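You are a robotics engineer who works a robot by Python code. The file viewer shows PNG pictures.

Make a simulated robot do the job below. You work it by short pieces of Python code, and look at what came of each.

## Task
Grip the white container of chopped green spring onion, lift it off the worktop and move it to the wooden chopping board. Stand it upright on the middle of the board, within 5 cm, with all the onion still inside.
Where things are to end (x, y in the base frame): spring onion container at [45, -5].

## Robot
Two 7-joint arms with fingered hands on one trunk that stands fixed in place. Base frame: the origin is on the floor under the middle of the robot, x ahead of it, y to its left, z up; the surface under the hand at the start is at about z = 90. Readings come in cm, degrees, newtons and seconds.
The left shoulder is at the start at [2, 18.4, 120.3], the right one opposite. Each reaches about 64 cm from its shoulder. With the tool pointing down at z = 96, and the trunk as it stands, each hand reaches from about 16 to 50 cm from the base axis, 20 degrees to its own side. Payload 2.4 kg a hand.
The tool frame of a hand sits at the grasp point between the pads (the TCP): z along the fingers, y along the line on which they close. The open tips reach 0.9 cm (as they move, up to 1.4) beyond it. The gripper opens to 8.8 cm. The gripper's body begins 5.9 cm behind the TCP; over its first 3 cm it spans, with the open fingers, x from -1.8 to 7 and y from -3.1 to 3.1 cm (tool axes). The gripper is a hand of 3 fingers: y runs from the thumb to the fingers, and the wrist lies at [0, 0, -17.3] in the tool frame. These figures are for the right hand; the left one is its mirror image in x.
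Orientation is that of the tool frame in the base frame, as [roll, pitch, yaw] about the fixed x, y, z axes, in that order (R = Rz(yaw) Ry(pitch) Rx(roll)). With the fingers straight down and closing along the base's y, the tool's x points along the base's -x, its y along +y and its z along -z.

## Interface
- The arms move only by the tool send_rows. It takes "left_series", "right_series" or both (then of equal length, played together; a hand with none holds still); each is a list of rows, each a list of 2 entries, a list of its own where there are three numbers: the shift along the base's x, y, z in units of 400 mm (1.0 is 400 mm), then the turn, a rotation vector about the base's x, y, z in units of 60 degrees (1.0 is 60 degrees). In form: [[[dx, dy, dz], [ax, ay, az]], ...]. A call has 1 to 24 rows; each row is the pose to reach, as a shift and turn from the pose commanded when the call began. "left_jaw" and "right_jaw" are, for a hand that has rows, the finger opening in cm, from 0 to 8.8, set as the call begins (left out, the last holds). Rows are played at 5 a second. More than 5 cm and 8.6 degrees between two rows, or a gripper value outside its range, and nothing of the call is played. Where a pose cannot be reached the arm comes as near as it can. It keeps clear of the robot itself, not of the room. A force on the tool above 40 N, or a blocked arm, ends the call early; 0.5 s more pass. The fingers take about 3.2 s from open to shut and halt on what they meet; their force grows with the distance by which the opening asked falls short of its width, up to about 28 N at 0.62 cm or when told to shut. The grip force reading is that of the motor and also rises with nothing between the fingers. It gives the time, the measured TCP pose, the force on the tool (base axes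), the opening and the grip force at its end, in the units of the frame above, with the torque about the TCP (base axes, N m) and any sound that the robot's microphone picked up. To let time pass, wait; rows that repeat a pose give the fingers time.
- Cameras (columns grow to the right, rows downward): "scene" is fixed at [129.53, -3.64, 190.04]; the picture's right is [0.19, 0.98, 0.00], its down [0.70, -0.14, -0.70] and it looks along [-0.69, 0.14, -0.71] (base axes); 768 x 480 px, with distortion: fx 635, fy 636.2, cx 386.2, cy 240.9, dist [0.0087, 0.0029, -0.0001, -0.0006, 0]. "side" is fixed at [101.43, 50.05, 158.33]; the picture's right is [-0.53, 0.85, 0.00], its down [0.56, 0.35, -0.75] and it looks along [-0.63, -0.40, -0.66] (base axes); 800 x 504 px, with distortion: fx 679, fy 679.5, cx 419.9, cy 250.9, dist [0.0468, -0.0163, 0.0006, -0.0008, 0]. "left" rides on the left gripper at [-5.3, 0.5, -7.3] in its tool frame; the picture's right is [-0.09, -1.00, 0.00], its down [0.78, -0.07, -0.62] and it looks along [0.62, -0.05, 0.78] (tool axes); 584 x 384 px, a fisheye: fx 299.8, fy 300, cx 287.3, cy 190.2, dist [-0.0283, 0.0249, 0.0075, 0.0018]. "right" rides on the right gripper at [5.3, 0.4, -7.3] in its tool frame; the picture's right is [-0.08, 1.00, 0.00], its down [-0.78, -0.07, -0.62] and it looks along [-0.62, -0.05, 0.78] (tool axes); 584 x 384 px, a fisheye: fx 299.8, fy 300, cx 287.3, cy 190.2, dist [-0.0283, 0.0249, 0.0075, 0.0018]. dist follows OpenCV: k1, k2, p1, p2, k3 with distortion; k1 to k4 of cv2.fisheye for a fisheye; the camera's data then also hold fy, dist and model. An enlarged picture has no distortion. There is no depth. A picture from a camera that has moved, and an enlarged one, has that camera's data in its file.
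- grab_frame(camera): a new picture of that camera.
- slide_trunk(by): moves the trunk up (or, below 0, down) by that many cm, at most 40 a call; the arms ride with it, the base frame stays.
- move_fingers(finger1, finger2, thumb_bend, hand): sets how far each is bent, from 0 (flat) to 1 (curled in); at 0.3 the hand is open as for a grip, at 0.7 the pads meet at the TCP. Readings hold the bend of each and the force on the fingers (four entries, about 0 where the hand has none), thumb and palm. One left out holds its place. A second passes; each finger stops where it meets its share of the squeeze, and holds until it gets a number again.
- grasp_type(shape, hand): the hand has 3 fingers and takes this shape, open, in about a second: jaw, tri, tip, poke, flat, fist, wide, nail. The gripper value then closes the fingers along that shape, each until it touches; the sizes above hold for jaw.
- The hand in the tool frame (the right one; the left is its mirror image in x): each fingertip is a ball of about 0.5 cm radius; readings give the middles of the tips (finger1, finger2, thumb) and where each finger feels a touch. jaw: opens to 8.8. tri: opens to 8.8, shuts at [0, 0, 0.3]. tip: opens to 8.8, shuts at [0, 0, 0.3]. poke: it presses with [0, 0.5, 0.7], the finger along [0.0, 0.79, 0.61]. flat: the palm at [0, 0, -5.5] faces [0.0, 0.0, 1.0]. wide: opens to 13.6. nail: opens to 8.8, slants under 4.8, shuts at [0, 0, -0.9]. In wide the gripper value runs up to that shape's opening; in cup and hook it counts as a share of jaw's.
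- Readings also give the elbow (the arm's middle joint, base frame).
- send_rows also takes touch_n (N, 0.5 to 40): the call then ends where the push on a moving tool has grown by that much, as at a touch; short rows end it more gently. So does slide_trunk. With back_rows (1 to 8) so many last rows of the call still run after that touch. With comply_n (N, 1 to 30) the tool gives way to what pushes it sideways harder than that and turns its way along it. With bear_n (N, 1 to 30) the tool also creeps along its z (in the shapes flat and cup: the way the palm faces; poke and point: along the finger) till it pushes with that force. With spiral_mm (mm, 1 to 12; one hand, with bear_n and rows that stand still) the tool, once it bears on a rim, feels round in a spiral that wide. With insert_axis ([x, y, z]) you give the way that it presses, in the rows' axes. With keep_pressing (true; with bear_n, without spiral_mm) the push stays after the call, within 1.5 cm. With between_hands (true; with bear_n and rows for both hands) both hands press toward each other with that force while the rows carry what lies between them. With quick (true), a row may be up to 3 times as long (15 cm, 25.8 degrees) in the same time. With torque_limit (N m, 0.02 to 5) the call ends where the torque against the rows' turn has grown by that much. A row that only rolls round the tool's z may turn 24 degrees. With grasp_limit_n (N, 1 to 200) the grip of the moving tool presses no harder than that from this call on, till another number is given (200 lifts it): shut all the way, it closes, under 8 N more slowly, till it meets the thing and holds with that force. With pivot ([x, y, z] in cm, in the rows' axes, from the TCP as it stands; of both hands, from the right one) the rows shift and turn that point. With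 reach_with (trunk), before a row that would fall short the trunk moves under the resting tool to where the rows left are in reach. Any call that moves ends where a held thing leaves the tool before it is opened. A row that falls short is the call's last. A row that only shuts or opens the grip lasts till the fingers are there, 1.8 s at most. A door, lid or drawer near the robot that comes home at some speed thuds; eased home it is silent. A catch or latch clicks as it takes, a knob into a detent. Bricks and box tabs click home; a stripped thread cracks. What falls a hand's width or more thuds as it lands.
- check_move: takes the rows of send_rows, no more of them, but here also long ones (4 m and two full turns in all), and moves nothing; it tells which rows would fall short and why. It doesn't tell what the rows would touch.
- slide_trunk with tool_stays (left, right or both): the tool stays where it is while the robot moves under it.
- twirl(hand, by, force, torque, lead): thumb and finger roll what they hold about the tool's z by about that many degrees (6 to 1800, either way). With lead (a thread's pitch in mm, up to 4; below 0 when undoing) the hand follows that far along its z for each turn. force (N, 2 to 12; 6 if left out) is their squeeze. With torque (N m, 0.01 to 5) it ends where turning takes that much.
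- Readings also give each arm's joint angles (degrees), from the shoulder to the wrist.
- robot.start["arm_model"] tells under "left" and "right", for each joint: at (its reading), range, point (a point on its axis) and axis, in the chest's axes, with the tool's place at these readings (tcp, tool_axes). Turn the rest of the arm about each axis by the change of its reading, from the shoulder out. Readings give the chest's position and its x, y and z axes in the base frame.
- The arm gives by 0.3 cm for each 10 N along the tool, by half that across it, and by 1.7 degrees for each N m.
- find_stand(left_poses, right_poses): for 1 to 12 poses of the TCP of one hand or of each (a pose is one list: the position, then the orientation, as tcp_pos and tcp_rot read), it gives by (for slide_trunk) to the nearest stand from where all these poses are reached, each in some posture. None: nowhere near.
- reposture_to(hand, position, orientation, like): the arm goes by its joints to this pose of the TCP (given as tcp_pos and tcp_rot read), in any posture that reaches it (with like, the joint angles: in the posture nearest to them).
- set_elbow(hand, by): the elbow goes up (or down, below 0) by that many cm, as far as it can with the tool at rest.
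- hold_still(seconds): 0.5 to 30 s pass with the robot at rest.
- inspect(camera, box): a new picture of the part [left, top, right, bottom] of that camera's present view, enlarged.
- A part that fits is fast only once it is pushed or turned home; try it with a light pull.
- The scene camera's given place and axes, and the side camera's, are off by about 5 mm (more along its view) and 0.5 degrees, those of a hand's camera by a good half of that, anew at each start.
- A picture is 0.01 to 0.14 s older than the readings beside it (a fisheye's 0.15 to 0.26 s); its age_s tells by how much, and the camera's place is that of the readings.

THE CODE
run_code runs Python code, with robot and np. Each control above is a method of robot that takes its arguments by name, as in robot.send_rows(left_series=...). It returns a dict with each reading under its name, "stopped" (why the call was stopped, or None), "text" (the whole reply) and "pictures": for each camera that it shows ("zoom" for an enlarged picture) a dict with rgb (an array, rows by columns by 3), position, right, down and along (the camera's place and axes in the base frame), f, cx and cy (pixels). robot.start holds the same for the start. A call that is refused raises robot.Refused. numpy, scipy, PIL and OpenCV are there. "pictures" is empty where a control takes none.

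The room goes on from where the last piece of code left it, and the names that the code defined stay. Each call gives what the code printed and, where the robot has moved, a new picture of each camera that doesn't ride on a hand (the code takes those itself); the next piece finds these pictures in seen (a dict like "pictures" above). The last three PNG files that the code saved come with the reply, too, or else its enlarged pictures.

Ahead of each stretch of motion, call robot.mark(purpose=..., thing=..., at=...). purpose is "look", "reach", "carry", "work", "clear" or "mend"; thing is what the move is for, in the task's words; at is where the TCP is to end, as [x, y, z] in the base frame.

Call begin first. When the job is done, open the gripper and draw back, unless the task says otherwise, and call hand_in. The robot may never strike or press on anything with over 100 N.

Request:
begin()

```text
The code runs in /workdir/runs/start0.
clock: 0.0
left_tcp_pos: [27.66, 21.59, 115.17]
left_tcp_rot: [-180.0, 0.0, 180.0]
left_force: [-0.2, -0.4, 0.0]
left_torque: [0.02, 0.04, -0.01]
left_opening: 8.77
left_grasp_force: 0.1
left_shape: jaw
left_bend: [0.3, 0.3, 0.3]
left_finger forces: [0.0, 0.0, 0.1, 0.0, 0.0, 0.0]
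left_fingertips: [[-0.82, 4.92, 0.22], [0.78, 4.85, 0.31], [-0.02, -5.06, 0.2]]
left_joint angles: [167.1, -14.9, -18.9, 116.9, 21.6, -57.1, 61.9]
left_elbow: [9.55, 13.12, 142.45]
right_tcp_pos: [32.0, -5.69, 116.01]
right_tcp_rot: [-180.0, -0.1, -179.9]
right_force: [0.2, -0.3, -0.3]
right_torque: [0.0, 0.01, -0.02]
right_opening: 8.8
right_grasp_force: 0.2
right_shape: jaw
right_bend: [0.3, 0.3, 0.3]
right_finger forces: [0.0, 0.0, 0.0, 0.0, 0.0, 0.0]
right_fingertips: [[0.83, 4.83, 0.41], [-0.82, 4.86, 0.41], [-0.02, -5.01, 0.34]]
right_joint angles: [151.0, 5.0, 36.8, 94.5, -22.6, -65.8, -48.8]
right_elbow: [15.48, -18.73, 140.51]
trunk travel left (down, up): [-41.6, 41.4]
chest position: [0.02, 0.07, 120.27]
chest axes: [[1.0, 0.0004, -0.0002], [-0.0004, 1.0, 0.0], [0.0002, 0.0, 1.0]]
at 0 s; pictures: scene, side
```

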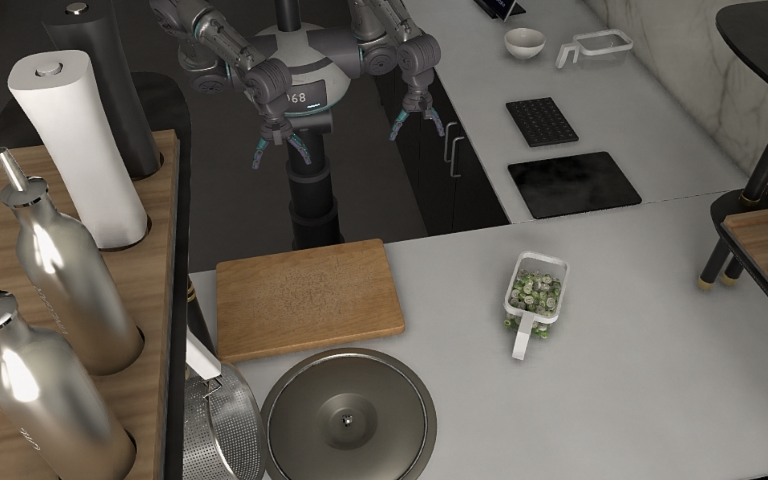

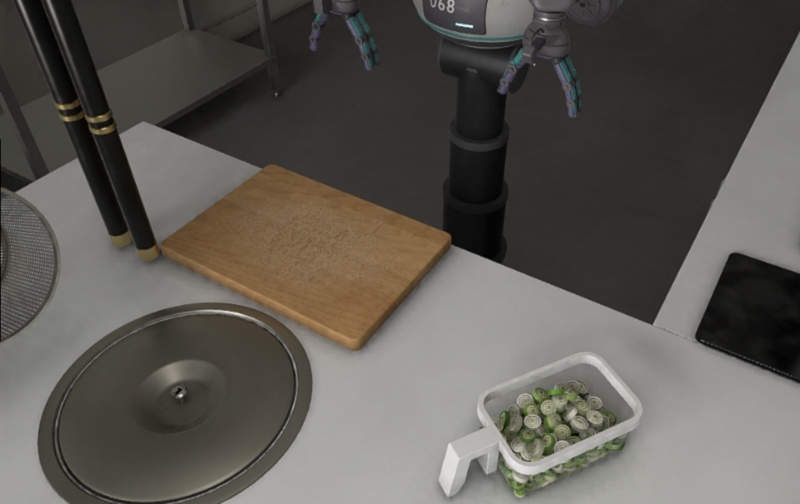

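```python
from PIL import Image
print(robot.start.keys())
print(robot.start['arm_model'])
a=robot.inspect(camera='scene',box=[470,235,610,375])
b=robot.inspect(camera='side',box=[420,330,660,504])
for n,r in (('a',a),('b',b)):
    p=r['pictures']['zoom']
    print({k:(v if k!='rgb' else v.shape) for k,v in p.items()})
    Image.fromarray(p['rgb']).save(n+'.png')
```

```text
dict_keys(['stopped', 'text', 'clock', 'left_tcp_pos', 'left_tcp_rot', 'left_force', 'left_torque', 'left_opening', 'left_grasp_force', 'left_shape', 'left_bend', 'left_finger forces', 'left_fingertips', 'left_joint angles', 'left_elbow', 'right_tcp_pos', 'right_tcp_rot', 'right_force', 'right_torque', 'right_opening', 'right_grasp_force', 'right_shape', 'right_bend', 'right_finger forces', 'right_fingertips', 'right_joint angles', 'right_elbow', 'trunk travel left (down, up)', 'chest position', 'chest axes', 'pictures', 'arm_model'])
{'left': {'at': [167.07, -14.85, -18.92, 116.92, 21.58, -57.1, 61.93], 'range': [[-66.0, 170.0], [-23.0, 147.0], [-147.0, 147.0], [2.0, 144.0], [-164.0, 164.0], [-115.0, 115.0], [-172.0, 172.0]], 'point': [[1.97, 12.32, 0.02], [1.97, 18.43, 0.02], [3.52, 16.59, 6.78], [9.61, 13.12, 22.22], [16.46, 15.69, 20.43], [27.59, 21.63, 12.28], [27.59, 21.63, 6.78]], 'axis': [[0.0, -1.0, 0.0], [-0.9747, 0.0, 0.2236], [-0.2161, 0.2563, -0.9421], [-0.2618, 0.9144, 0.3088], [-0.7409, -0.3955, 0.5429], [0.4709, -0.8822, 0.0], [-0.0004, -0.0002, 1.0]], 'slides': [False, False, False, False, False, False, False], 'tcp': [27.59, 21.63, -5.03], 'tool_axes': [[-1.0, -0.0004, -0.0004], [-0.0004, 1.0, 0.0002], [0.0004, 0.0002, -1.0]]}, 'right': {'at': [151.03, 4.99, 36.77, 94.5, -22.6, -65.8, -48.84], 'range': [[-66.0, 170.0], [-23.0, 147.0], [-147.0, 147.0], [2.0, 144.0], [-164.0, 164.0],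 [-115.0, 115.0], [-172.0, 172.0]], 'point': [[1.97, -12.32, 0.02], [1.97, -18.43, 0.02], [5.44, -19.06, 6.28], [15.41, -18.95, 19.98], [21.67, -14.81, 19.29], [31.97, -5.78, 13.14], [31.97, -5.78, 7.64]], 'axis': [[0.0, -1.0, 0.0], [0.875, 0.0, -0.4842], [0.4823, -0.087, 0.8716], [-0.49, 0.798, 0.3508], [0.686, 0.6013, -0.4097], [0.659, -0.7521, -0.0003], [0.0, 0.0004, -1.0]], 'slides': [False, False, False, False, False, False, False], 'tcp': [31.97, -5.77, -4.17], 'tool_axes': [[-1.0, -0.0011, 0.0], [-0.0011, 1.0, 0.0004], [0.0, 0.0004, -1.0]]}}
{'position': array([129.53,  -3.64, 190.04]), 'right': array([0.1916, 0.9815, 0.    ]), 'down': array([ 0.6964, -0.136 , -0.7046]), 'along': array([-0.6915,  0.135 , -0.7096]), 'f': 2182.6, 'cx': -144.6, 'cy': 20.0, 'age_s': 0.08, 'rgb': (480, 768, 3)}
{'position': array([101.43,  50.05, 158.33]), 'right': array([-0.5323,  0.8466,  0.    ]), 'down': array([ 0.5622,  0.3535, -0.7476]), 'along': array([-0.6329, -0.3979, -0.6641]), 'f': 1987.9, 'cx': 50.2, 'cy': -229.9, 'age_s': 0.098, 'rgb': (506, 800, 3)}
at 0 s; pictures: a.png, b.png
```

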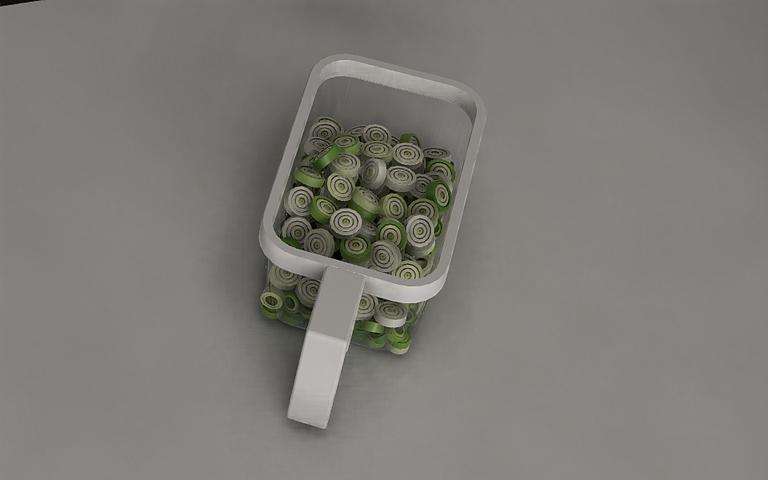

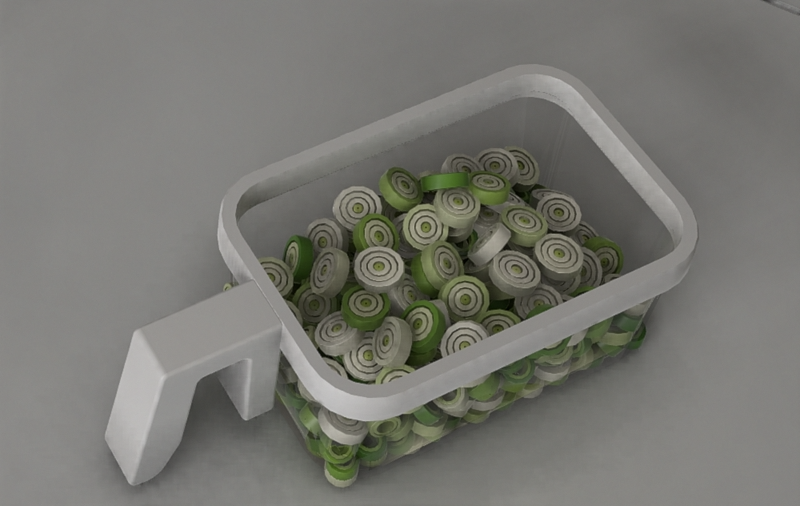

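```python
import cv2
A=a['pictures']['zoom'];B=b['pictures']['zoom']
def ray(p,u,v):
    if 'dist' in p:
        K=np.array([[p['f'],0,p['cx']],[0,p.get('fy',p['f']),p['cy']],[0,0,1]])
        pt=np.array([[[u,v]]],float)
        if 'fish' in str(p.get('model','')):
            x,y=cv2.fisheye.undistortPoints(pt,K,np.array(p['dist'],float))[0,0]
        else:
            x,y=cv2.undistortPoints(pt,K,np.array(p['dist'],float))[0,0]
    else:
        x,y=(u-p['cx'])/p['f'],(v-p['cy'])/p['f']
    d=np.array(p['along'])+x*np.array(p['right'])+y*np.array(p['down'])
    return np.array(p['position']),d/np.linalg.norm(d)
def tri(*rs):
    M=np.zeros((3,3));v=np.zeros(3)
    for o,d in rs:
        P=np.eye(3)-np.outer(d,d);M+=P;v+=P@o
    x=np.linalg.solve(M,v)
    return x.round(2),[round(np.linalg.norm(np.cross(x-o,d)),2) for o,d in rs]
def onz(p,u,v,z):
    o,d=ray(p,u,v);return (o+d*(z-o[2])/d[2]).round(2)
for pa,pb in [((325,267),(253,282)),((365,275),(281,322)),((307,331),(135,329)),((347,340),(165,376)),((288,417),(106,440)),((326,428),(133,485)),((398,347),(341,474))]:
    print(tri(ray(A,*pa),ray(B,*pb)))
S=robot.start['pictures'];print({k:v for k,v in S['scene'].items() if k!='rgb'})
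for pa,pb in [((218,263),(271,165)),((382,239),(451,235)),((405,324),(358,339))]:
    print('board',tri(ray(S['scene'],*pa),ray(S['side'],*pb)))
c=robot.inspect(camera='scene',box=[195,220,425,380])
d=robot.inspect(camera='side',box=[140,150,470,360])
C=c['pictures']['zoom'];D=d['pictures']['zoom']
Image.fromarray(C['rgb']).save('c.png');Image.fromarray(D['rgb']).save('d.png')
g=robot.grab_frame(camera='left');Image.fromarray(g['pictures']['left']['rgb']).save('l.png')
```

```text
(array([63.49, 34.65, 98.63]), [np.float64(0.11), np.float64(0.11)])
(array([64.72, 36.34, 99.11]), [np.float64(0.1), np.float64(0.1)])
(array([67.51, 32.19, 98.95]), [np.float64(0.11), np.float64(0.11)])
(array([68.55, 33.98, 99.05]), [np.float64(0.14), np.float64(0.14)])
(array([68.48, 31.76, 92.75]), [np.float64(0.12), np.float64(0.12)])
(array([69.53, 33.48, 92.8 ]), [np.float64(0.09), np.float64(0.09)])
(array([64.86, 39.42, 92.15]), [np.float64(0.1), np.float64(0.1)])
{'position': array([129.53,  -3.64, 190.04]), 'right': array([0.1916, 0.9815, 0.    ]), 'down': array([ 0.6964, -0.136 , -0.7046]), 'along': array([-0.6915,  0.135 , -0.7096]), 'f': 635.0, 'cx': 386.2, 'cy': 240.9, 'fy': 636.2, 'dist': array([ 0.0087,  0.0029, -0.0001, -0.0006,  0.    ]), 'model': 'radial', 'age_s': 0.08}
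board (array([ 35.44, -20.57,  94.09]), [np.float64(0.17), np.float64(0.17)])
board (array([35.42, 13.81, 94.45]), [np.float64(0.16), np.float64(0.16)])
board (array([58.32, 13.86, 94.15]), [np.float64(0.04), np.float64(0.04)])
at 0 s; pictures: c.png, d.png, l.png
```

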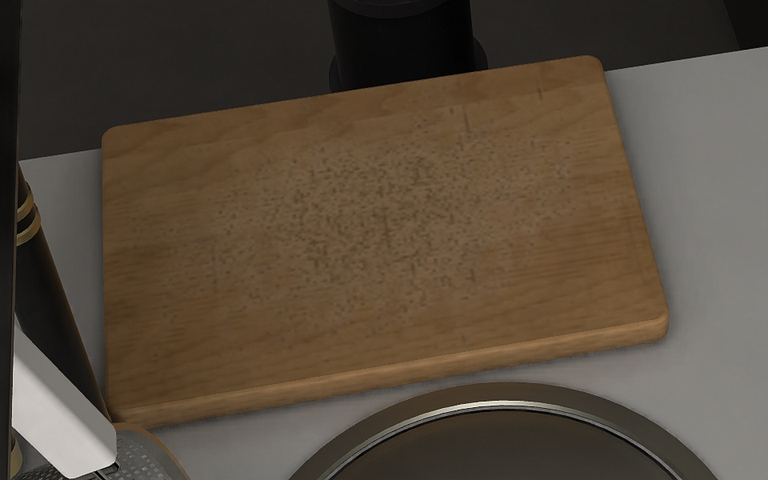

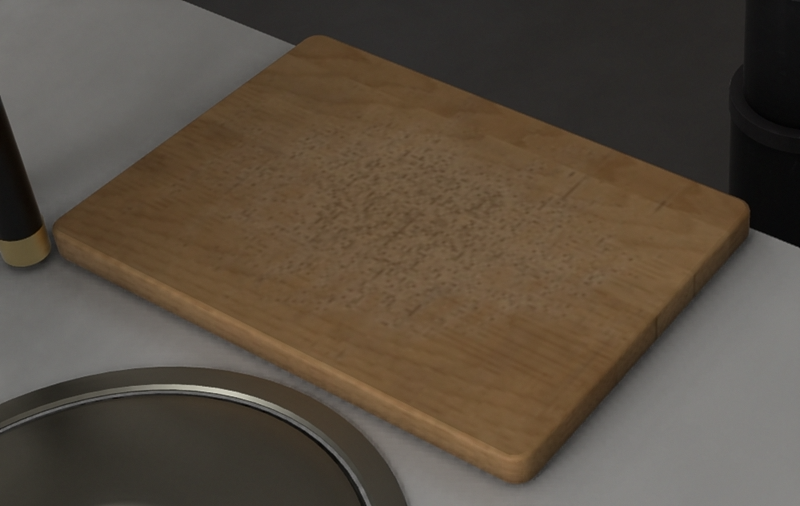

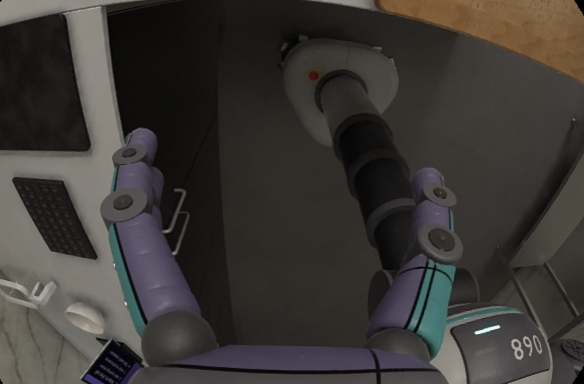

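```python
from scipy.spatial.transform import Rotation as Rot
def proj(p,X):
    X=np.array(X,float)-p['position'];c=np.array([X@p['right'],X@p['down'],X@p['along']])
    if 'dist' in p:
        K=np.array([[p['f'],0,p['cx']],[0,p.get('fy',p['f']),p['cy']],[0,0,1]])
        if 'fish' in str(p.get('model','')):
            return cv2.fisheye.projectPoints(c.reshape(1,1,3),np.zeros(3),np.zeros(3),K,np.array(p['dist'],float))[0].ravel()
        return cv2.projectPoints(c.reshape(1,3),np.zeros(3),np.zeros(3),K,np.array(p['dist'],float))[0].ravel()
    return np.array([p['cx']+p['f']*c[0]/c[2],p['cy']+p['f']*c[1]/c[2]])
st=robot.start
tips={}
for h in('left','right'):
    R=Rot.from_euler('xyz',st[h+'_tcp_rot'],degrees=True)
    tips[h]=R.apply(st[h+'_fingertips'])+st[h+'_tcp_pos']
print(tips)
Z={}
ims=[]
for cam,h,box in [('scene','right',[235,110,331,180]),('scene','left',[370,90,466,160]),('side','right',[295,5,391,75]),('side','left',[495,55,591,125])]:
    p=robot.inspect(camera=cam,box=box)['pictures']['zoom'];Z[cam,h]=p
    im=p['rgb'].copy()
    for t in tips[h]:
        u=proj(p,t);print(cam,h,u.round(1));cv2.circle(im,tuple(int(x) for x in u),3,(255,0,0),-1)
    ims.append(im)
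Image.fromarray(np.vstack(ims[:2])).save('a.png');Image.fromarray(np.vstack(ims[2:])).save('b.png')
gr=robot.grab_frame(camera='right');Image.fromarray(gr['pictures']['right']['rgb']).resize((1168,768)).save('r.png')
```

```text
{'left': array([[ 28.48,  26.51, 114.95],
       [ 26.88,  26.44, 114.86],
       [ 27.68,  16.53, 114.97]]), 'right': array([[ 31.16085701,  -0.86145723, 115.60144925],
       [ 32.81079962,  -0.82857748, 115.59856946],
       [ 32.02815062, -10.6999585 , 115.66996561]])}
scene right [511.9 305.8]
scene right [519.1 341.9]
scene right [155.1 365.3]
scene left [516.3 295.2]
scene left [500.4 266.4]
scene left [174.9 317.6]
side right [654.3 422.7]
side right [605.2 457.7]
side right [213.9 313.4]
side left [614. 428.]
side left [645.4 391.3]
side left [113.3 256.1]
at 0 s; pictures: a.png, b.png, r.png
```

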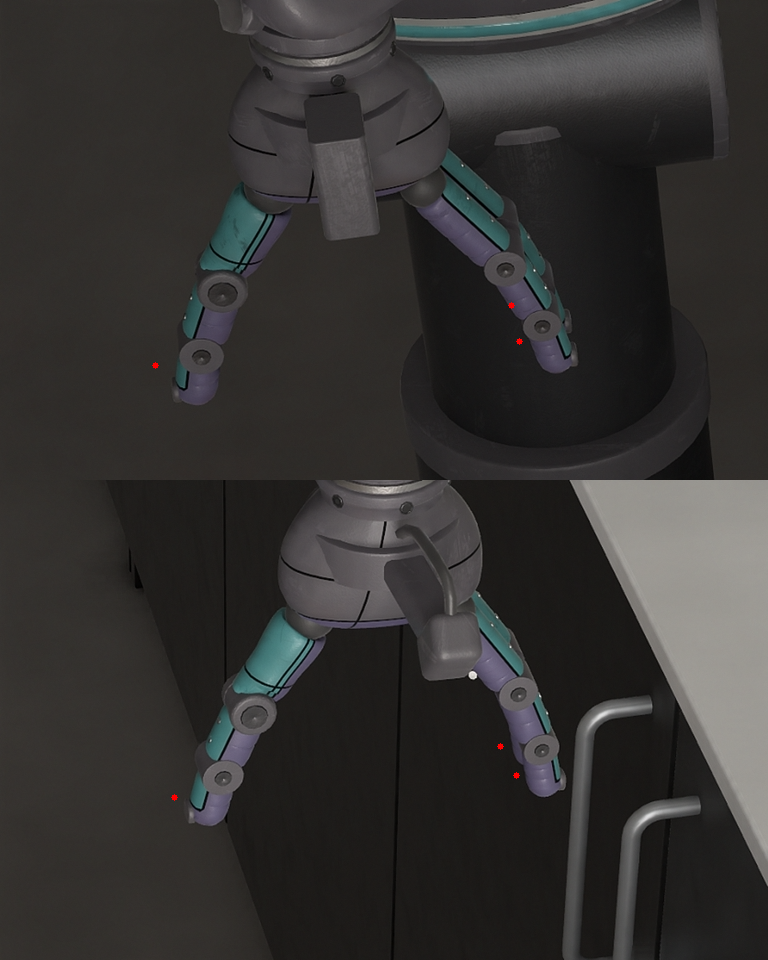

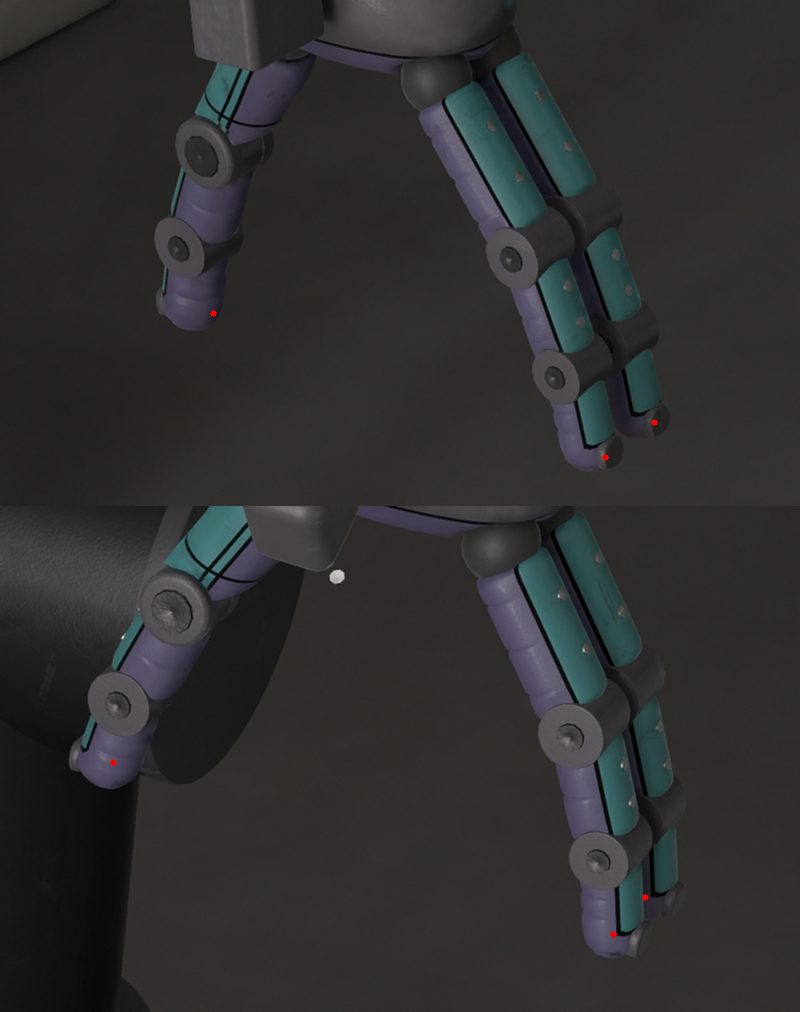

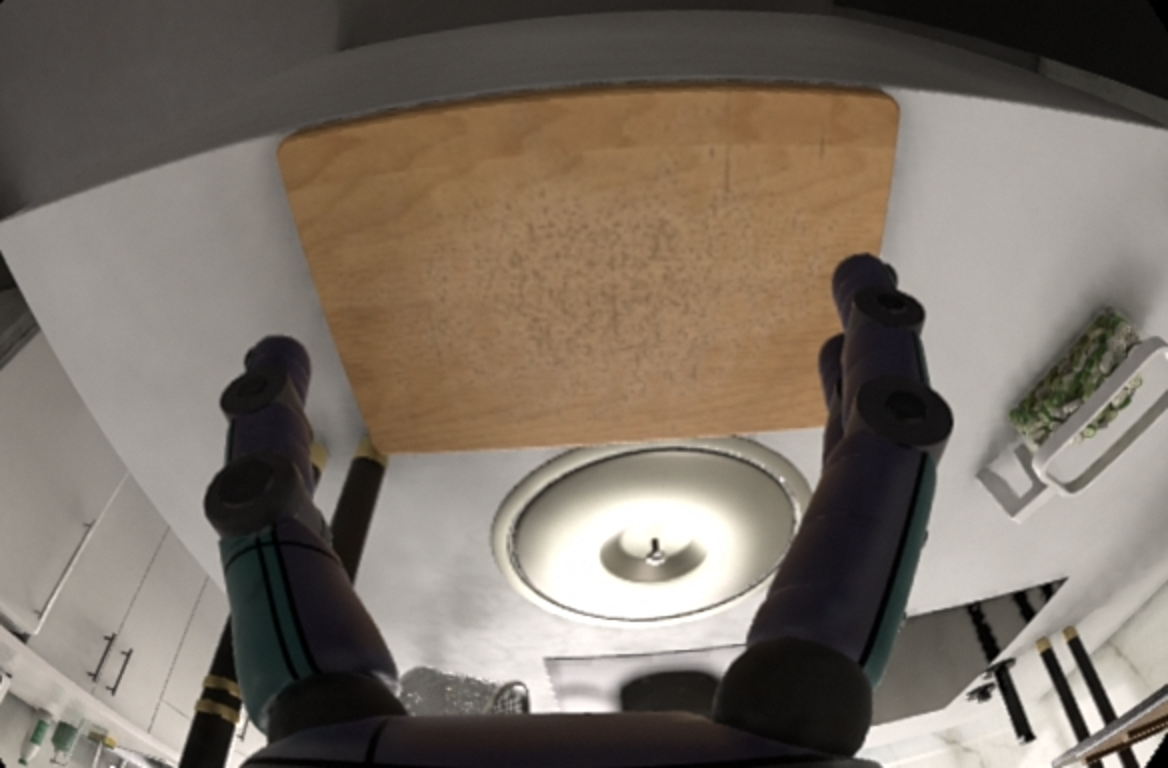

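```python
E=robot.inspect(camera='right',box=[470,140,584,270])['pictures']['zoom']
F=robot.inspect(camera='right',box=[320,30,470,130])['pictures']['zoom']
G=robot.inspect(camera='left',box=[370,0,584,100])['pictures']['zoom']
for n,p in(('a',E),('b',F),('c',G)):
    print({k:(v if k!='rgb' else v.shape) for k,v in p.items()})
    Image.fromarray(p['rgb']).save(n+'.png')
```

```text
{'position': array([ 26.89,  -5.24, 123.3 ]), 'right': array([0.0833, 0.9965, 0.001 ]), 'down': array([ 0.7804, -0.0659,  0.6218]), 'along': array([ 0.6197, -0.0511, -0.7832]), 'f': 681.5, 'cx': -480.4, 'cy': 237.0, 'age_s': 0.231, 'rgb': (584, 584, 3)}
{'position': array([ 26.89,  -5.24, 123.3 ]), 'right': array([0.0833, 0.9965, 0.001 ]), 'down': array([ 0.7804, -0.0659,  0.6218]), 'along': array([ 0.6197, -0.0511, -0.7832]), 'f': 851.5, 'cx': -94.9, 'cy': 676.5, 'age_s': 0.231, 'rgb': (584, 584, 3)}
{'position': array([ 32.84,  21.99, 122.64]), 'right': array([ 0.0842, -0.9964, -0.0013]), 'down': array([-0.7803, -0.0667,  0.6218]), 'along': array([-0.6197, -0.0513, -0.7832]), 'f': 315.5, 'cx': -92.8, 'cy': 676.4, 'age_s': 0.224, 'rgb': (584, 584, 3)}
at 0 s; pictures: a.png, b.png, c.png
```

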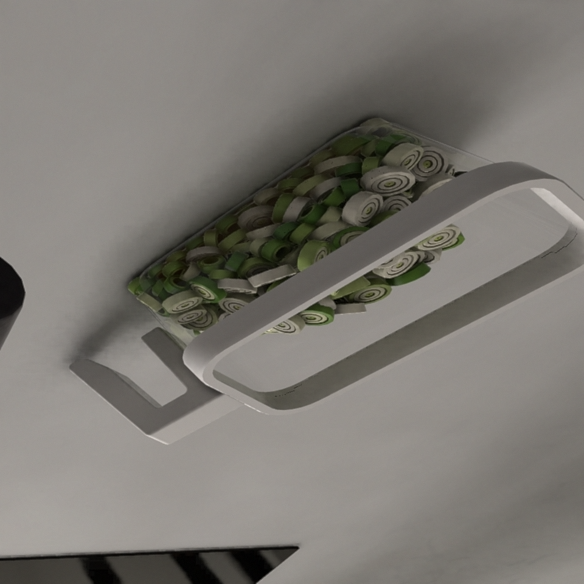

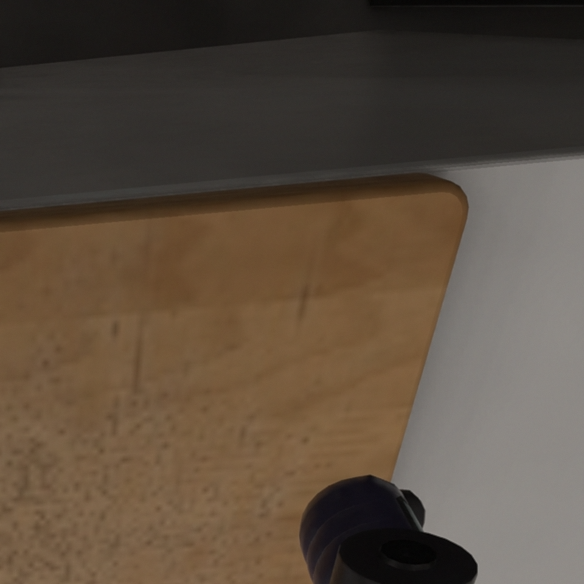

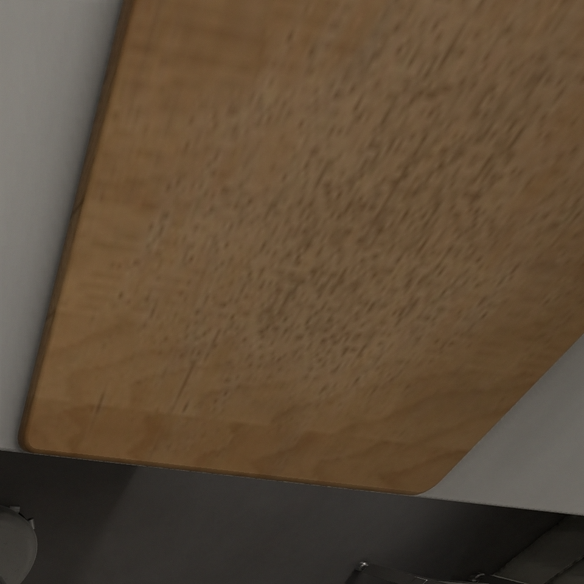

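```python
from scipy.optimize import least_squares
R0=gr['pictures']['right'];L0=g['pictures']['left']
cams=['scene','side','right','left']
def corr(p,x):
    q=dict(p);M=np.array([p['right'],p['down'],p['along']]).T
    M2=M@Rot.from_rotvec(np.radians(x[3:])).as_matrix()
    q['position']=p['position']+M@x[:3];q['right'],q['down'],q['along']=M2.T
    return q
known=[('scene',Z['scene','right'],(198,386),tips['right'][2]),('scene',Z['scene','right'],(555,357),tips['right'][1]),
('scene',Z['scene','left'],(208,329),tips['left'][2]),('scene',Z['scene','left'],(543,300),tips['left'][0]),
('side',Z['side','right'],(194,303),tips['right'][2]),('side',Z['side','right'],(585,446),tips['right'][1]),('side',Z['side','right'],(636,412),tips['right'][0]),
('side',Z['side','left'],(108,254),tips['left'][2]),('side',Z['side','left'],(610,424),tips['left'][0])]
feats={
's1':[('scene',C,(540,93)),('side',D,(663,204)),('right',F,(303,304)),('left',G,(100,402))],
's2':[('scene',C,(467,123)),('side',D,(572,189)),('right',F,(137,370)),('left',G,(184,385))],
'knob':[('scene',S['scene'],(347.5,420)),('side',S['side'],(180,391.5)),('right',R0,(327,278))],
'hbend':[('scene',A,(307,331)),('side',B,(135,329)),('right',E,(149,435))],
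'hbend2':[('scene',A,(347,340)),('side',B,(165,376)),('right',E,(167,445))],
'htip':[('scene',A,(288,417)),('side',B,(106,440)),('right',E,(70,367))],
'htip2':[('scene',A,(326,428)),('side',B,(133,485))],
'hroot2':[('scene',A,(365,275)),('side',B,(281,322))],
}
def solve():
    names=list(feats)
    X0=np.concatenate([np.zeros(24)]+[tri(*[ray(p,*uv) for _,p,uv in feats[n]])[0] for n in names])
    def res(x):
        r=[]
        for i,cn in enumerate(cams):
            s=1 if i<2 else .6
            r+=list(x[6*i:6*i+6]/(s*np.array([.5,.5,.8,.5,.5,.5])))
        def one(cn,p,uv,X,sig):
            i=cams.index(cn);o,d=ray(corr(p,x[6*i:6*i+6]),*uv);return list(np.cross(X-o,d)/sig)
        for cn,p,uv,X in known:r+=one(cn,p,uv,X,.12)
        for k,n in enumerate(names):
            for cn,p,uv in feats[n]:r+=one(cn,p,uv,x[24+3*k:27+3*k],.12)
        return np.array(r)
    s=least_squares(res,X0)
    cov=np.linalg.inv(s.jac.T@s.jac);sd=np.sqrt(np.diag(cov))
    print('cost',s.cost)
    for i,cn in enumerate(cams):print(cn,s.x[6*i:6*i+6].round(2))
    for k,n in enumerate(names):print(n,s.x[24+3*k:27+3*k].round(2),sd[24+3*k:27+3*k].round(2))
    return {cn:s.x[6*i:6*i+6] for i,cn in enumerate(cams)},{n:s.x[24+3*k:27+3*k] for k,n in enumerate(names)}
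CE,FP=solve()
Ac,Bc,Ec=corr(A,CE['scene']),corr(B,CE['side']),corr(E,CE['right'])
zb=FP['s1'][2]
for uv in[(100,128),(601,53),(670,314),(105,415)]:print(onz(corr(C,CE['scene']),*uv,zb))
zr=FP['hroot2'][2]
print('rim A',[list(onz(Ac,*uv,zr)[:2]) for uv in[(310,78),(261,222),(345,54),(460,82),(486,115),(447,262),(285,251),(410,286)]])
print('rim B',[list(onz(Bc,*uv,zr)[:2]) for uv in[(250,174),(500,72),(575,81),(688,203),(675,257),(400,393),(330,384),(225,235)]])
```

```text
cost 9.930531677002408
scene [-0.37  0.01 -0.7   0.09 -0.35  0.68]
side [ 0.2  -0.21  0.8  -0.09  0.05 -0.09]
right [ 0.29 -0.35 -0.08  0.25  0.15 -0.09]
left [-0.01 -0.15 -0.4   0.11  0.1  -0.11]
s1 [35.73  8.15 92.34] [0.18 0.11 0.2 ]
s2 [37.39  2.59 92.27] [0.18 0.11 0.2 ]
knob [73.61 -1.09 90.68] [0.19 0.16 0.25]
hbend [66.11 31.74 97.13] [0.19 0.15 0.25]
hbend2 [67.22 33.49 97.19] [0.2  0.15 0.25]
htip [67.04 31.25 90.69] [0.2  0.15 0.27]
htip2 [68.09 32.99 90.64] [0.26 0.16 0.39]
hroot2 [63.3  35.95 97.29] [0.27 0.16 0.36]
[ 32.65 -22.83  92.34]
[32.64 13.17 92.34]
[56.87 12.95 92.34]
[ 57.31 -22.75  92.34]
rim A [[np.float64(48.86), np.float64(38.0)], [np.float64(58.66), np.float64(31.68)], [np.float64(47.44), np.float64(40.68)], [np.float64(50.98), np.float64(46.43)], [np.float64(53.74), np.float64(46.88)], [np.float64(63.39), np.float64(40.59)], [np.float64(60.87), np.float64(32.29)], [np.float64(64.53), np.float64(38.03)]]
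rim B [[np.float64(58.24), np.float64(32.05)], [np.float64(48.66), np.float64(38.05)], [np.float64(47.52), np.float64(40.7)], [np.float64(50.77), np.float64(46.33)], [np.float64(53.31), np.float64(46.71)], [np.float64(63.58), np.float64(40.63)], [np.float64(64.54), np.float64(38.47)], [np.float64(61.13), np.float64(32.56)]]
at 0 s; pictures: none, as the robot has not moved
```

```python
th=np.radians(-32.5);U=np.array([np.cos(th),np.sin(th),0]);N=np.array([-np.sin(th),np.cos(th),0]);UP=np.array([0,0,1.])
cen=np.array([55.9,39.4,0])
def loc(X):X=np.array(X)-cen;return np.array([X@U,X@N,X[2]]).round(2)
for nm,pa,pb in[('corner onion',(398,347),(341,474)),('on',(345,221),(379,267)),('on',(299,201),(357,207)),('on',(340,186),(425,226)),('on',(407,153),(558,211)),('on',(385,256),(369,355)),('on',(421,231),(464,341)),('on',(322,209),(378,234)),('on',(296,232),(327,238)),('on',(309,174),(398,188))]:
    x,e=tri(ray(Ac,*pa),ray(Bc,*pb));print(nm,loc(x),e)
print('bottom near wall',loc(onz(Ec,130,286,90.1)),loc(onz(Ec,372,118,90.1)),loc(onz(Ec,250,195,90.1)))
print('rim E',[loc(onz(Ec,*uv,97.2)) for uv in[(225,349),(490,194),(320,400),(570,272)]])
# finger joints
Zc=corr(Z['scene','right'],CE['scene'])
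def onx(p,u,v,x):
    o,d=ray(p,u,v);return o+d*(x-o[0])/d[0]
for uv,x in[((423,187),32.8),((505,269),33.5),((542,326),33.45),((555,357),32.8),((272,200),32),((222,293),32.8),((201,356),32.7),((198,386),32)]:
    print((onx(Zc,*uv,x)-st['right_tcp_pos']).round(2))
Sc,Sd=corr(S['scene'],CE['scene']),corr(S['side'],CE['side'])
print('legs',onz(Sd,149,256,90),onz(Sd,121,242,90),'left shelf legs',onz(Sc,704,286,90))
def Rgrip(phi,al,yaw=0):
    R0_=Rot.from_matrix(np.array([-U,N,-UP]).T)
    R=Rot.from_rotvec(-N*np.radians(al))*Rot.from_rotvec(U*np.radians(phi))*R0_
    return Rot.from_euler('z',yaw,degrees=True)*R
am=st['arm_model']['left']
def fk(q,am=am):
    pts=[np.array(p,float) for p in am['point']]+[np.array(am['tcp'],float)];ax=[np.array(a_,float) for a_ in am['axis']]
    T=np.array(am['tool_axes']).T
    for i in range(7):
        R=Rot.from_rotvec(ax[i]/np.linalg.norm(ax[i])*np.radians(q[i]-am['at'][i]))
        for j in range(i+1,8):pts[j]=pts[i]+R.apply(pts[j]-pts[i])
        for j in range(i+1,7):ax[j]=R.apply(ax[j])
        T=R.as_matrix()@T
    return pts,T
for e in(2,10,20,30,40,50):
    q=list(am['at']);q[3]=e;p,_=fk(q);print(e,np.linalg.norm(p[5]-p[1]).round(2))
Pg=cen-4.5*N+UP*95.2
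for phi,al in[(18,25),(22,20),(22,25),(22,30),(25,25),(25,30),(28,20)]:
    R=Rgrip(phi,al);w=Pg-17.3*R.apply([0,0,1])
    r=robot.find_stand(left_poses=[list(Pg)+list(R.as_euler('xyz',degrees=True))])
    print(phi,al,R.apply([0,0,1]).round(2),w.round(1),np.linalg.norm((w-[2,18.5,0])[:2]).round(1),r['text'])
```

```text
corner onion [ 6.42  3.71 89.96] [np.float64(0.01), np.float64(0.01)]
on [ 2.51 -0.83 94.64] [np.float64(0.01), np.float64(0.01)]
on [ 1.71 -3.63 94.37] [np.float64(0.01), np.float64(0.01)]
on [-0.1  -1.67 94.53] [np.float64(0.02), np.float64(0.02)]
on [-3.64  1.12 95.79] [np.float64(0.72), np.float64(0.72)]
on [ 4.61  1.96 94.71] [np.float64(0.32), np.float64(0.32)]
on [ 1.52  3.24 94.59] [np.float64(0.12), np.float64(0.12)]
on [ 1.57 -2.3  94.15] [np.float64(0.06), np.float64(0.06)]
on [ 3.13 -3.37 93.44] [np.float64(0.08), np.float64(0.08)]
on [-4.000e-02 -3.500e+00  9.483e+01] [np.float64(0.04), np.float64(0.04)]
bottom near wall [ 6.99 -3.61 90.1 ] [-6.86 -3.74 90.1 ] [-0.84 -4.27 90.1 ]
rim E [array([ 5.79, -4.99, 97.2 ]), array([-6.08, -4.97, 97.2 ]), array([ 5.74,  4.67, 97.2 ]), array([-5.72,  4.62, 97.2 ])]
[0.8  1.92 5.83]
[1.5  3.76 3.34]
[1.45 4.56 1.25]
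[ 0.8   4.82 -0.36]
[ 0.   -2.08  5.45]
[ 0.8  -3.8   3.24]
[ 0.7  -4.67  1.17]
[ 0.   -4.96 -0.36]
legs [ 58.45 -23.95  90.  ] [ 58.5  -29.94  90.  ] left shelf legs [58.04 75.93 90.  ]
2 46.09
10 46.29
20 46.22
30 45.8
40 45.03
50 43.92
18 25 [ 0.51  0.04 -0.86] [ 44.7  34.8 110.1] 45.8 by: None
22 20 [ 0.47  0.15 -0.87] [ 45.4  33.1 110.3] 45.8 by: None
22 25 [ 0.53  0.11 -0.84] [ 44.3  33.8 109.7] 45.0 by: None
22 30 [ 0.59  0.07 -0.8 ] [ 43.2  34.4 109.1] 44.2 by: None
25 25 [ 0.55  0.15 -0.82] [ 44.   33.  109.4] 44.4 by: None
25 30 [ 0.61  0.11 -0.78] [ 42.9  33.7 108.8] 43.7 by: -10.0
28 20 [ 0.51  0.23 -0.83] [ 44.7  31.6 109.6] 44.7 by: None
at 0 s; pictures: scene, side
```

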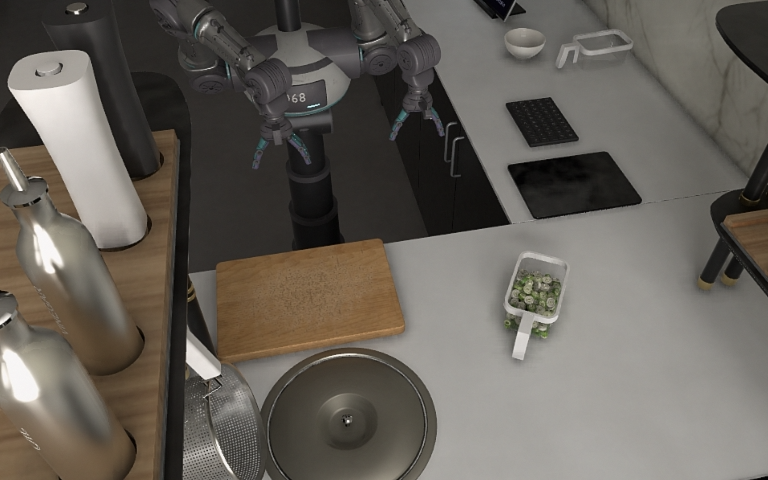

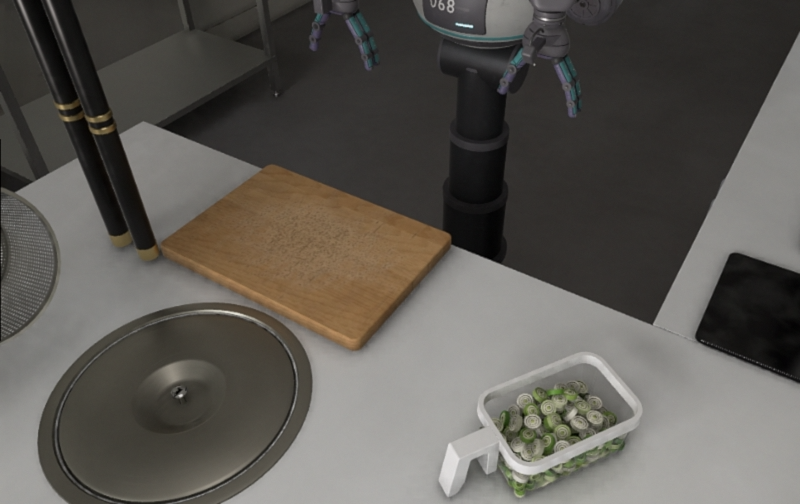

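```python
from scipy.spatial.transform import Slerp
cmd={h:(np.array(st[h+'_tcp_pos']),Rot.from_euler('xyz',st[h+'_tcp_rot'],degrees=True)) for h in('left','right')}
def rows(h,poses):
    p0,r0=cmd[h]
    return [[list(map(float,(p-p0)/40)),list(map(float,np.degrees((r*r0.inv()).as_rotvec())/60))] for p,r in poses]
def line(p0,r0,p1,r1,n):
    sl=Slerp([0,1],Rot.concatenate([r0,r1]))
    return [(p0+(p1-p0)*t,sl(t)) for t in np.linspace(0,1,n+1)[1:]]
Pg=cen-4.6*N+UP*96.0
for dz in(0,9):
  for phi,al in[(18,25),(18,30),(22,25),(22,30),(25,25),(25,30),(20,35),(25,35)]:
    R=Rgrip(phi,al);P=Pg+UP*dz;w=P-17.3*R.apply([0,0,1])
    r=robot.check_move(left_series=rows('left',line(*cmd['left'],P,R,12)))
    print(dz,phi,al,np.linalg.norm(w-[2,18.5,120.3]).round(1),r['text'][:400])
H=robot.inspect(camera='side',box=[480,350,600,440])['pictures']['zoom'];Image.fromarray(H['rgb']).save('a.png')
I=robot.inspect(camera='scene',box=[495,255,560,315])['pictures']['zoom'];Image.fromarray(I['rgb']).save('b.png')
```

```text
0 18 25 46.6 left hand would fall short: row 12 (row 12: the arm is stretched; short by 0.4 cm and 0.0 degrees; the last pose is in reach with the trunk moved by -5.0 cm; with reach_with the robot looks for a place from which the rows are in reach)
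left fingertips at the last pose, as now bent (base frame): [[56.1, 39.5, 97.5], [54.9, 40.2, 96.8], [51.5, 31.2, 94.4]]
0 18 30 46.0 every row is in reach
left fingertips at the last pose, as now bent (base frame): [[56.0, 39.5, 97.5], [54.8, 40.3, 96.7], [51.7, 31.1, 94.5]]
0 22 25 45.9 every row is in reach
left fingertips at the last pose, as now bent (base frame): [[55.9, 39.5, 97.8], [54.7, 40.2, 97.1], [51.7, 31.3, 94.1]]
0 22 30 45.3 every row is in reach
left fingertips at the last pose, as now bent (base frame): [[55.8, 39.5, 97.8], [54.6, 40.3, 97.0], [51.9, 31.2, 94.2]]
0 25 25 45.5 every row is in reach
left fingertips at the last pose, as now bent (base frame): [[55.8, 39.4, 98.0], [54.6, 40.2, 97.4], [51.9, 31.3, 93.9]]
0 25 30 44.9 every row is in reach
left fingertips at the last pose, as now bent (base frame): [[55.7, 39.5, 98.0], [54.5, 40.3, 97.2], [52.0, 31.2, 94.0]]
0 20 35 45.2 every row is in reach
left fingertips at the last pose, as now bent (base frame): [[55.8, 39.6, 97.7], [54.7, 40.3, 96.7], [51.9, 31.1, 94.4]]
0 25 35 44.4 every row is in reach
left fingertips at the last pose, as now bent (base frame): [[55.5, 39.6, 98.0], [54.4, 40.3, 97.1], [52.2, 31.1, 94.1]]
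9 18 25 45.7 every row is in reach
left fingertips at the last pose, as now bent (base frame): [[56.1, 39.5, 106.5], [54.9, 40.2, 105.8], [51.5, 31.2, 103.4]]
9 18 30 44.9 every row is in reach
left fingertips at the last pose, as now bent (base frame): [[56.0, 39.5, 106.5], [54.8, 40.3, 105.7], [51.7, 31.1, 103.5]]
9 22 25 44.9 every row is in reach
left fingertips at the last pose, as now bent (base frame): [[55.9, 39.5, 106.8], [54.7, 40.2, 106.1], [51.7, 31.3, 103.1]]
9 22 30 44.2 every row is in reach
left fingertips at the last pose, as now bent (base frame): [[55.8, 39.5, 106.8], [54.6, 40.3, 106.0], [51.9, 31.2, 103.2]]
9 25 25 44.3 every row is in reach
left fingertips at the last pose, as now bent (base frame): [[55.8, 39.4, 107.0], [54.6, 40.2, 106.4], [51.9, 31.3, 102.9]]
9 25 30 43.6 every row is in reach
left fingertips at the last pose, as now bent (base frame): [[55.7, 39.5, 107.0], [54.5, 40.3, 106.2], [52.0, 31.2, 103.0]]
9 20 35 43.9 every row is in reach
left fingertips at the last pose, as now bent (base frame): [[55.8, 39.6, 106.7], [54.7, 40.3, 105.7], [51.9, 31.1, 103.4]]
9 25 35 43.0 every row is in reach
left fingertips at the last pose, as now bent (base frame): [[55.5, 39.6, 107.0], [54.4, 40.3, 106.1], [52.2, 31.1, 103.1]]
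at 0 s; pictures: scene, side, a.png, b.png
```

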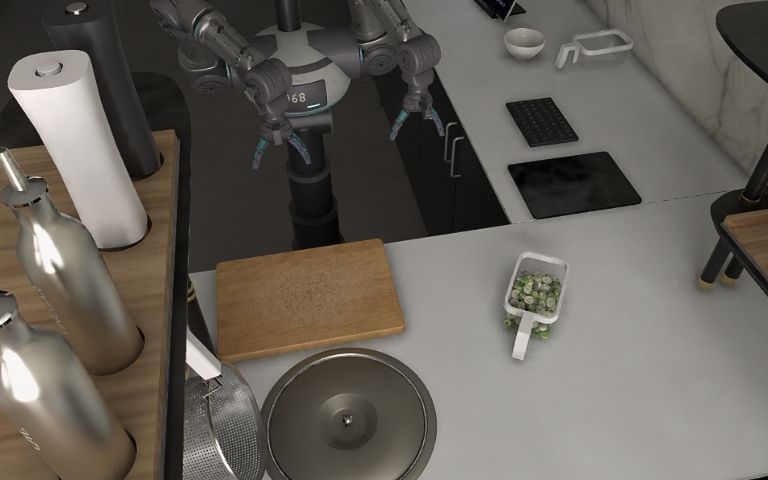

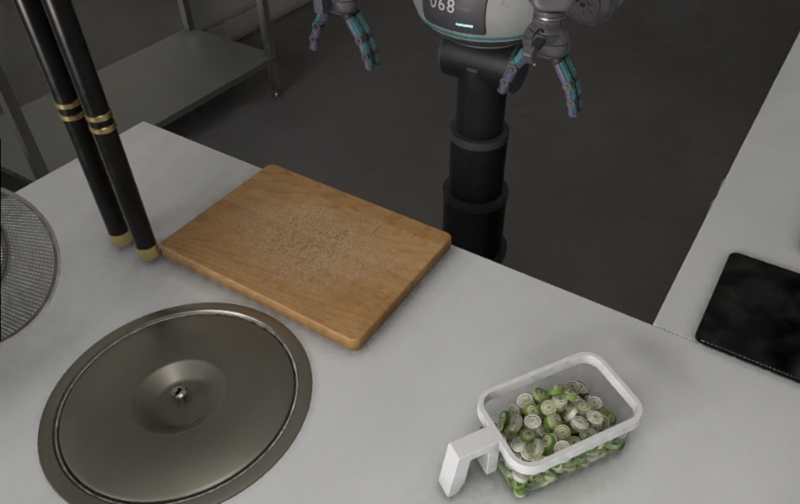

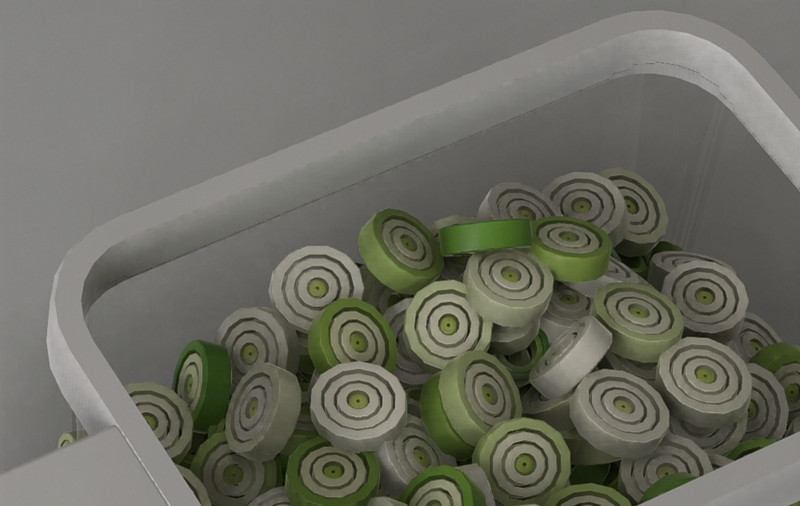

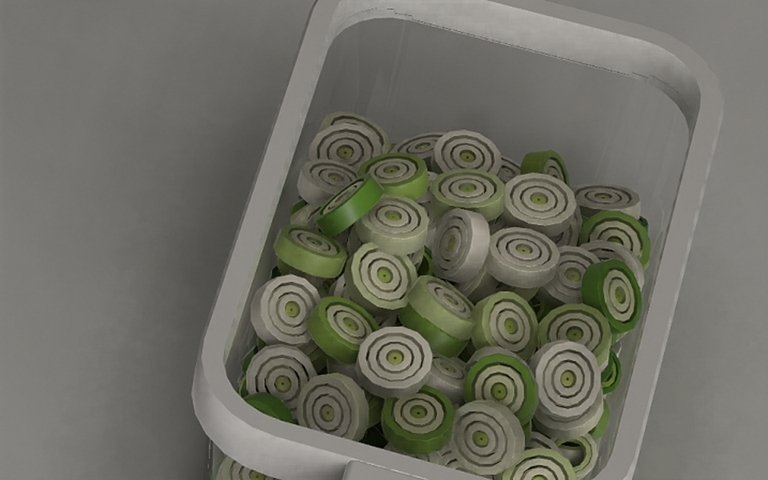

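```python
def ease(t):return t*t*(3-2*t)
def bez(ps,t):
    ps=[np.array(p,float) for p in ps]
    while len(ps)>1:ps=[a_+(b_-a_)*t for a_,b_ in zip(ps,ps[1:])]
    return ps[0]
def path(ps,r0,r1,n):
    sl=Slerp([0,1],Rot.concatenate([r0,r1]))
    return [(bez(ps,ease(t)),sl(ease(t))) for t in np.linspace(0,1,n+1)[1:]]
Rg=Rgrip(22,33);Pg=cen+1.0*U-4.85*N+96.1*UP
Ppre=Pg+5*UP-1.5*U-0.5*N
Rp=Rgrip(22,33,-25);Y=Rot.from_euler('z',-25,degrees=True)
Pp=np.array([45,-5,98.4])+Y.apply(-4.85*N)
pl,rl=cmd['left'];pr,rr=cmd['right']
Pr=np.array([28,-28,116.]);
PL=path([pl,Ppre+np.array([-6,-3,7]),Ppre],rl,Rg,14);PR=path([pr,Pr],rr,rr,14)
full=PL[1::2]+[(Pg,Rg),(Pg+7*UP,Rg)]+line(Pg+7*UP,Rg,Pp+5*UP,Rp,10)+[(Pp,Rp)]
fr=PR[1::2]+[PR[-1]]*(len(full)-7)
ck=robot.check_move(left_series=rows('left',full),right_series=rows('right',fr));print(ck['text'])
if ck['text'].startswith('every row'):
    robot.mark(purpose='reach',thing='spring onion container',at=list(map(float,Pg)))
    r=robot.send_rows(left_series=rows('left',PL),right_series=rows('right',PR),left_jaw=3.5)
    print(r['text']);cmd['left']=PL[-1];cmd['right']=PR[-1];print(Ppre,Rg.as_euler('xyz',degrees=True))
    L1=robot.grab_frame(camera='left')['pictures']['left'];Image.fromarray(L1['rgb']).resize((1168,768),Image.LANCZOS).save('l.png')
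    A1=robot.inspect(camera='scene',box=[460,215,600,365])['pictures']['zoom'];Image.fromarray(A1['rgb']).save('a.png')
    B1=robot.inspect(camera='side',box=[420,290,660,504])['pictures']['zoom'];Image.fromarray(B1['rgb']).save('b.png')
```

```text
every row is in reach
left fingertips at the last pose, as now bent (base frame): [[44.7, -4.9, 100.2], [44.0, -3.8, 99.3], [37.7, -11.0, 96.7]]
right fingertips at the last pose, as now bent (base frame): [[27.2, -23.2, 115.7], [28.8, -23.2, 115.7], [28.0, -33.1, 115.8]]
clock: 3.2
left_tcp_pos: [52.59, 35.15, 101.2]
left_tcp_rot: [158.0, 33.1, 147.7]
left_force: [-0.8, 0.5, 0.2]
left_torque: [0.03, 0.03, -0.03]
left_opening: 3.5
left_grasp_force: 0.0
left_shape: jaw
left_bend: [0.54, 0.54, 0.54]
left_finger forces: [0.0, 0.0, 0.1, 0.1, 0.0, 0.0]
left_fingertips: [[-0.8, 2.24, 0.32], [0.87, 2.31, 0.26], [-0.03, -2.35, 0.25]]
left_joint angles: [110.7, 24.6, 0.1, 55.5, 16.7, -17.5, 24.0]
left_elbow: [23.12, 28.46, 125.56]
right_tcp_pos: [28.06, -28.11, 116.09]
right_tcp_rot: [-180.0, -0.1, -179.9]
right_force: [-0.8, 0.8, 0.3]
right_torque: [0.02, -0.01, -0.02]
right_opening: 8.8
right_grasp_force: 0.0
right_shape: jaw
right_bend: [0.3, 0.3, 0.3]
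right_finger forces: [0.0, 0.0, 0.0, 0.1, 0.0, 0.1]
right_fingertips: [[0.83, 4.83, 0.41], [-0.82, 4.86, 0.41], [-0.02, -5.01, 0.34]]
right_joint angles: [169.6, 49.0, 16.6, 110.0, -50.9, -79.4, -63.9]
right_elbow: [7.43, -36.05, 135.71]
left joints allow a turn about the tool's z of: [240.0, -180.0]
right joints allow a turn about the tool's z of: [230.0, -120.0]
trunk travel left (down, up): [-41.6, 41.4]
chest position: [0.02, 0.07, 120.27]
chest axes: [[1.0, 0.0, -0.0003], [0.0, 1.0, 0.0], [0.0003, 0.0, 1.0]]
[ 52.60375137  35.15650557 101.1       ] [158.   33.  147.5]
at 3 s; pictures: scene, side, l.png, a.png, b.png
```

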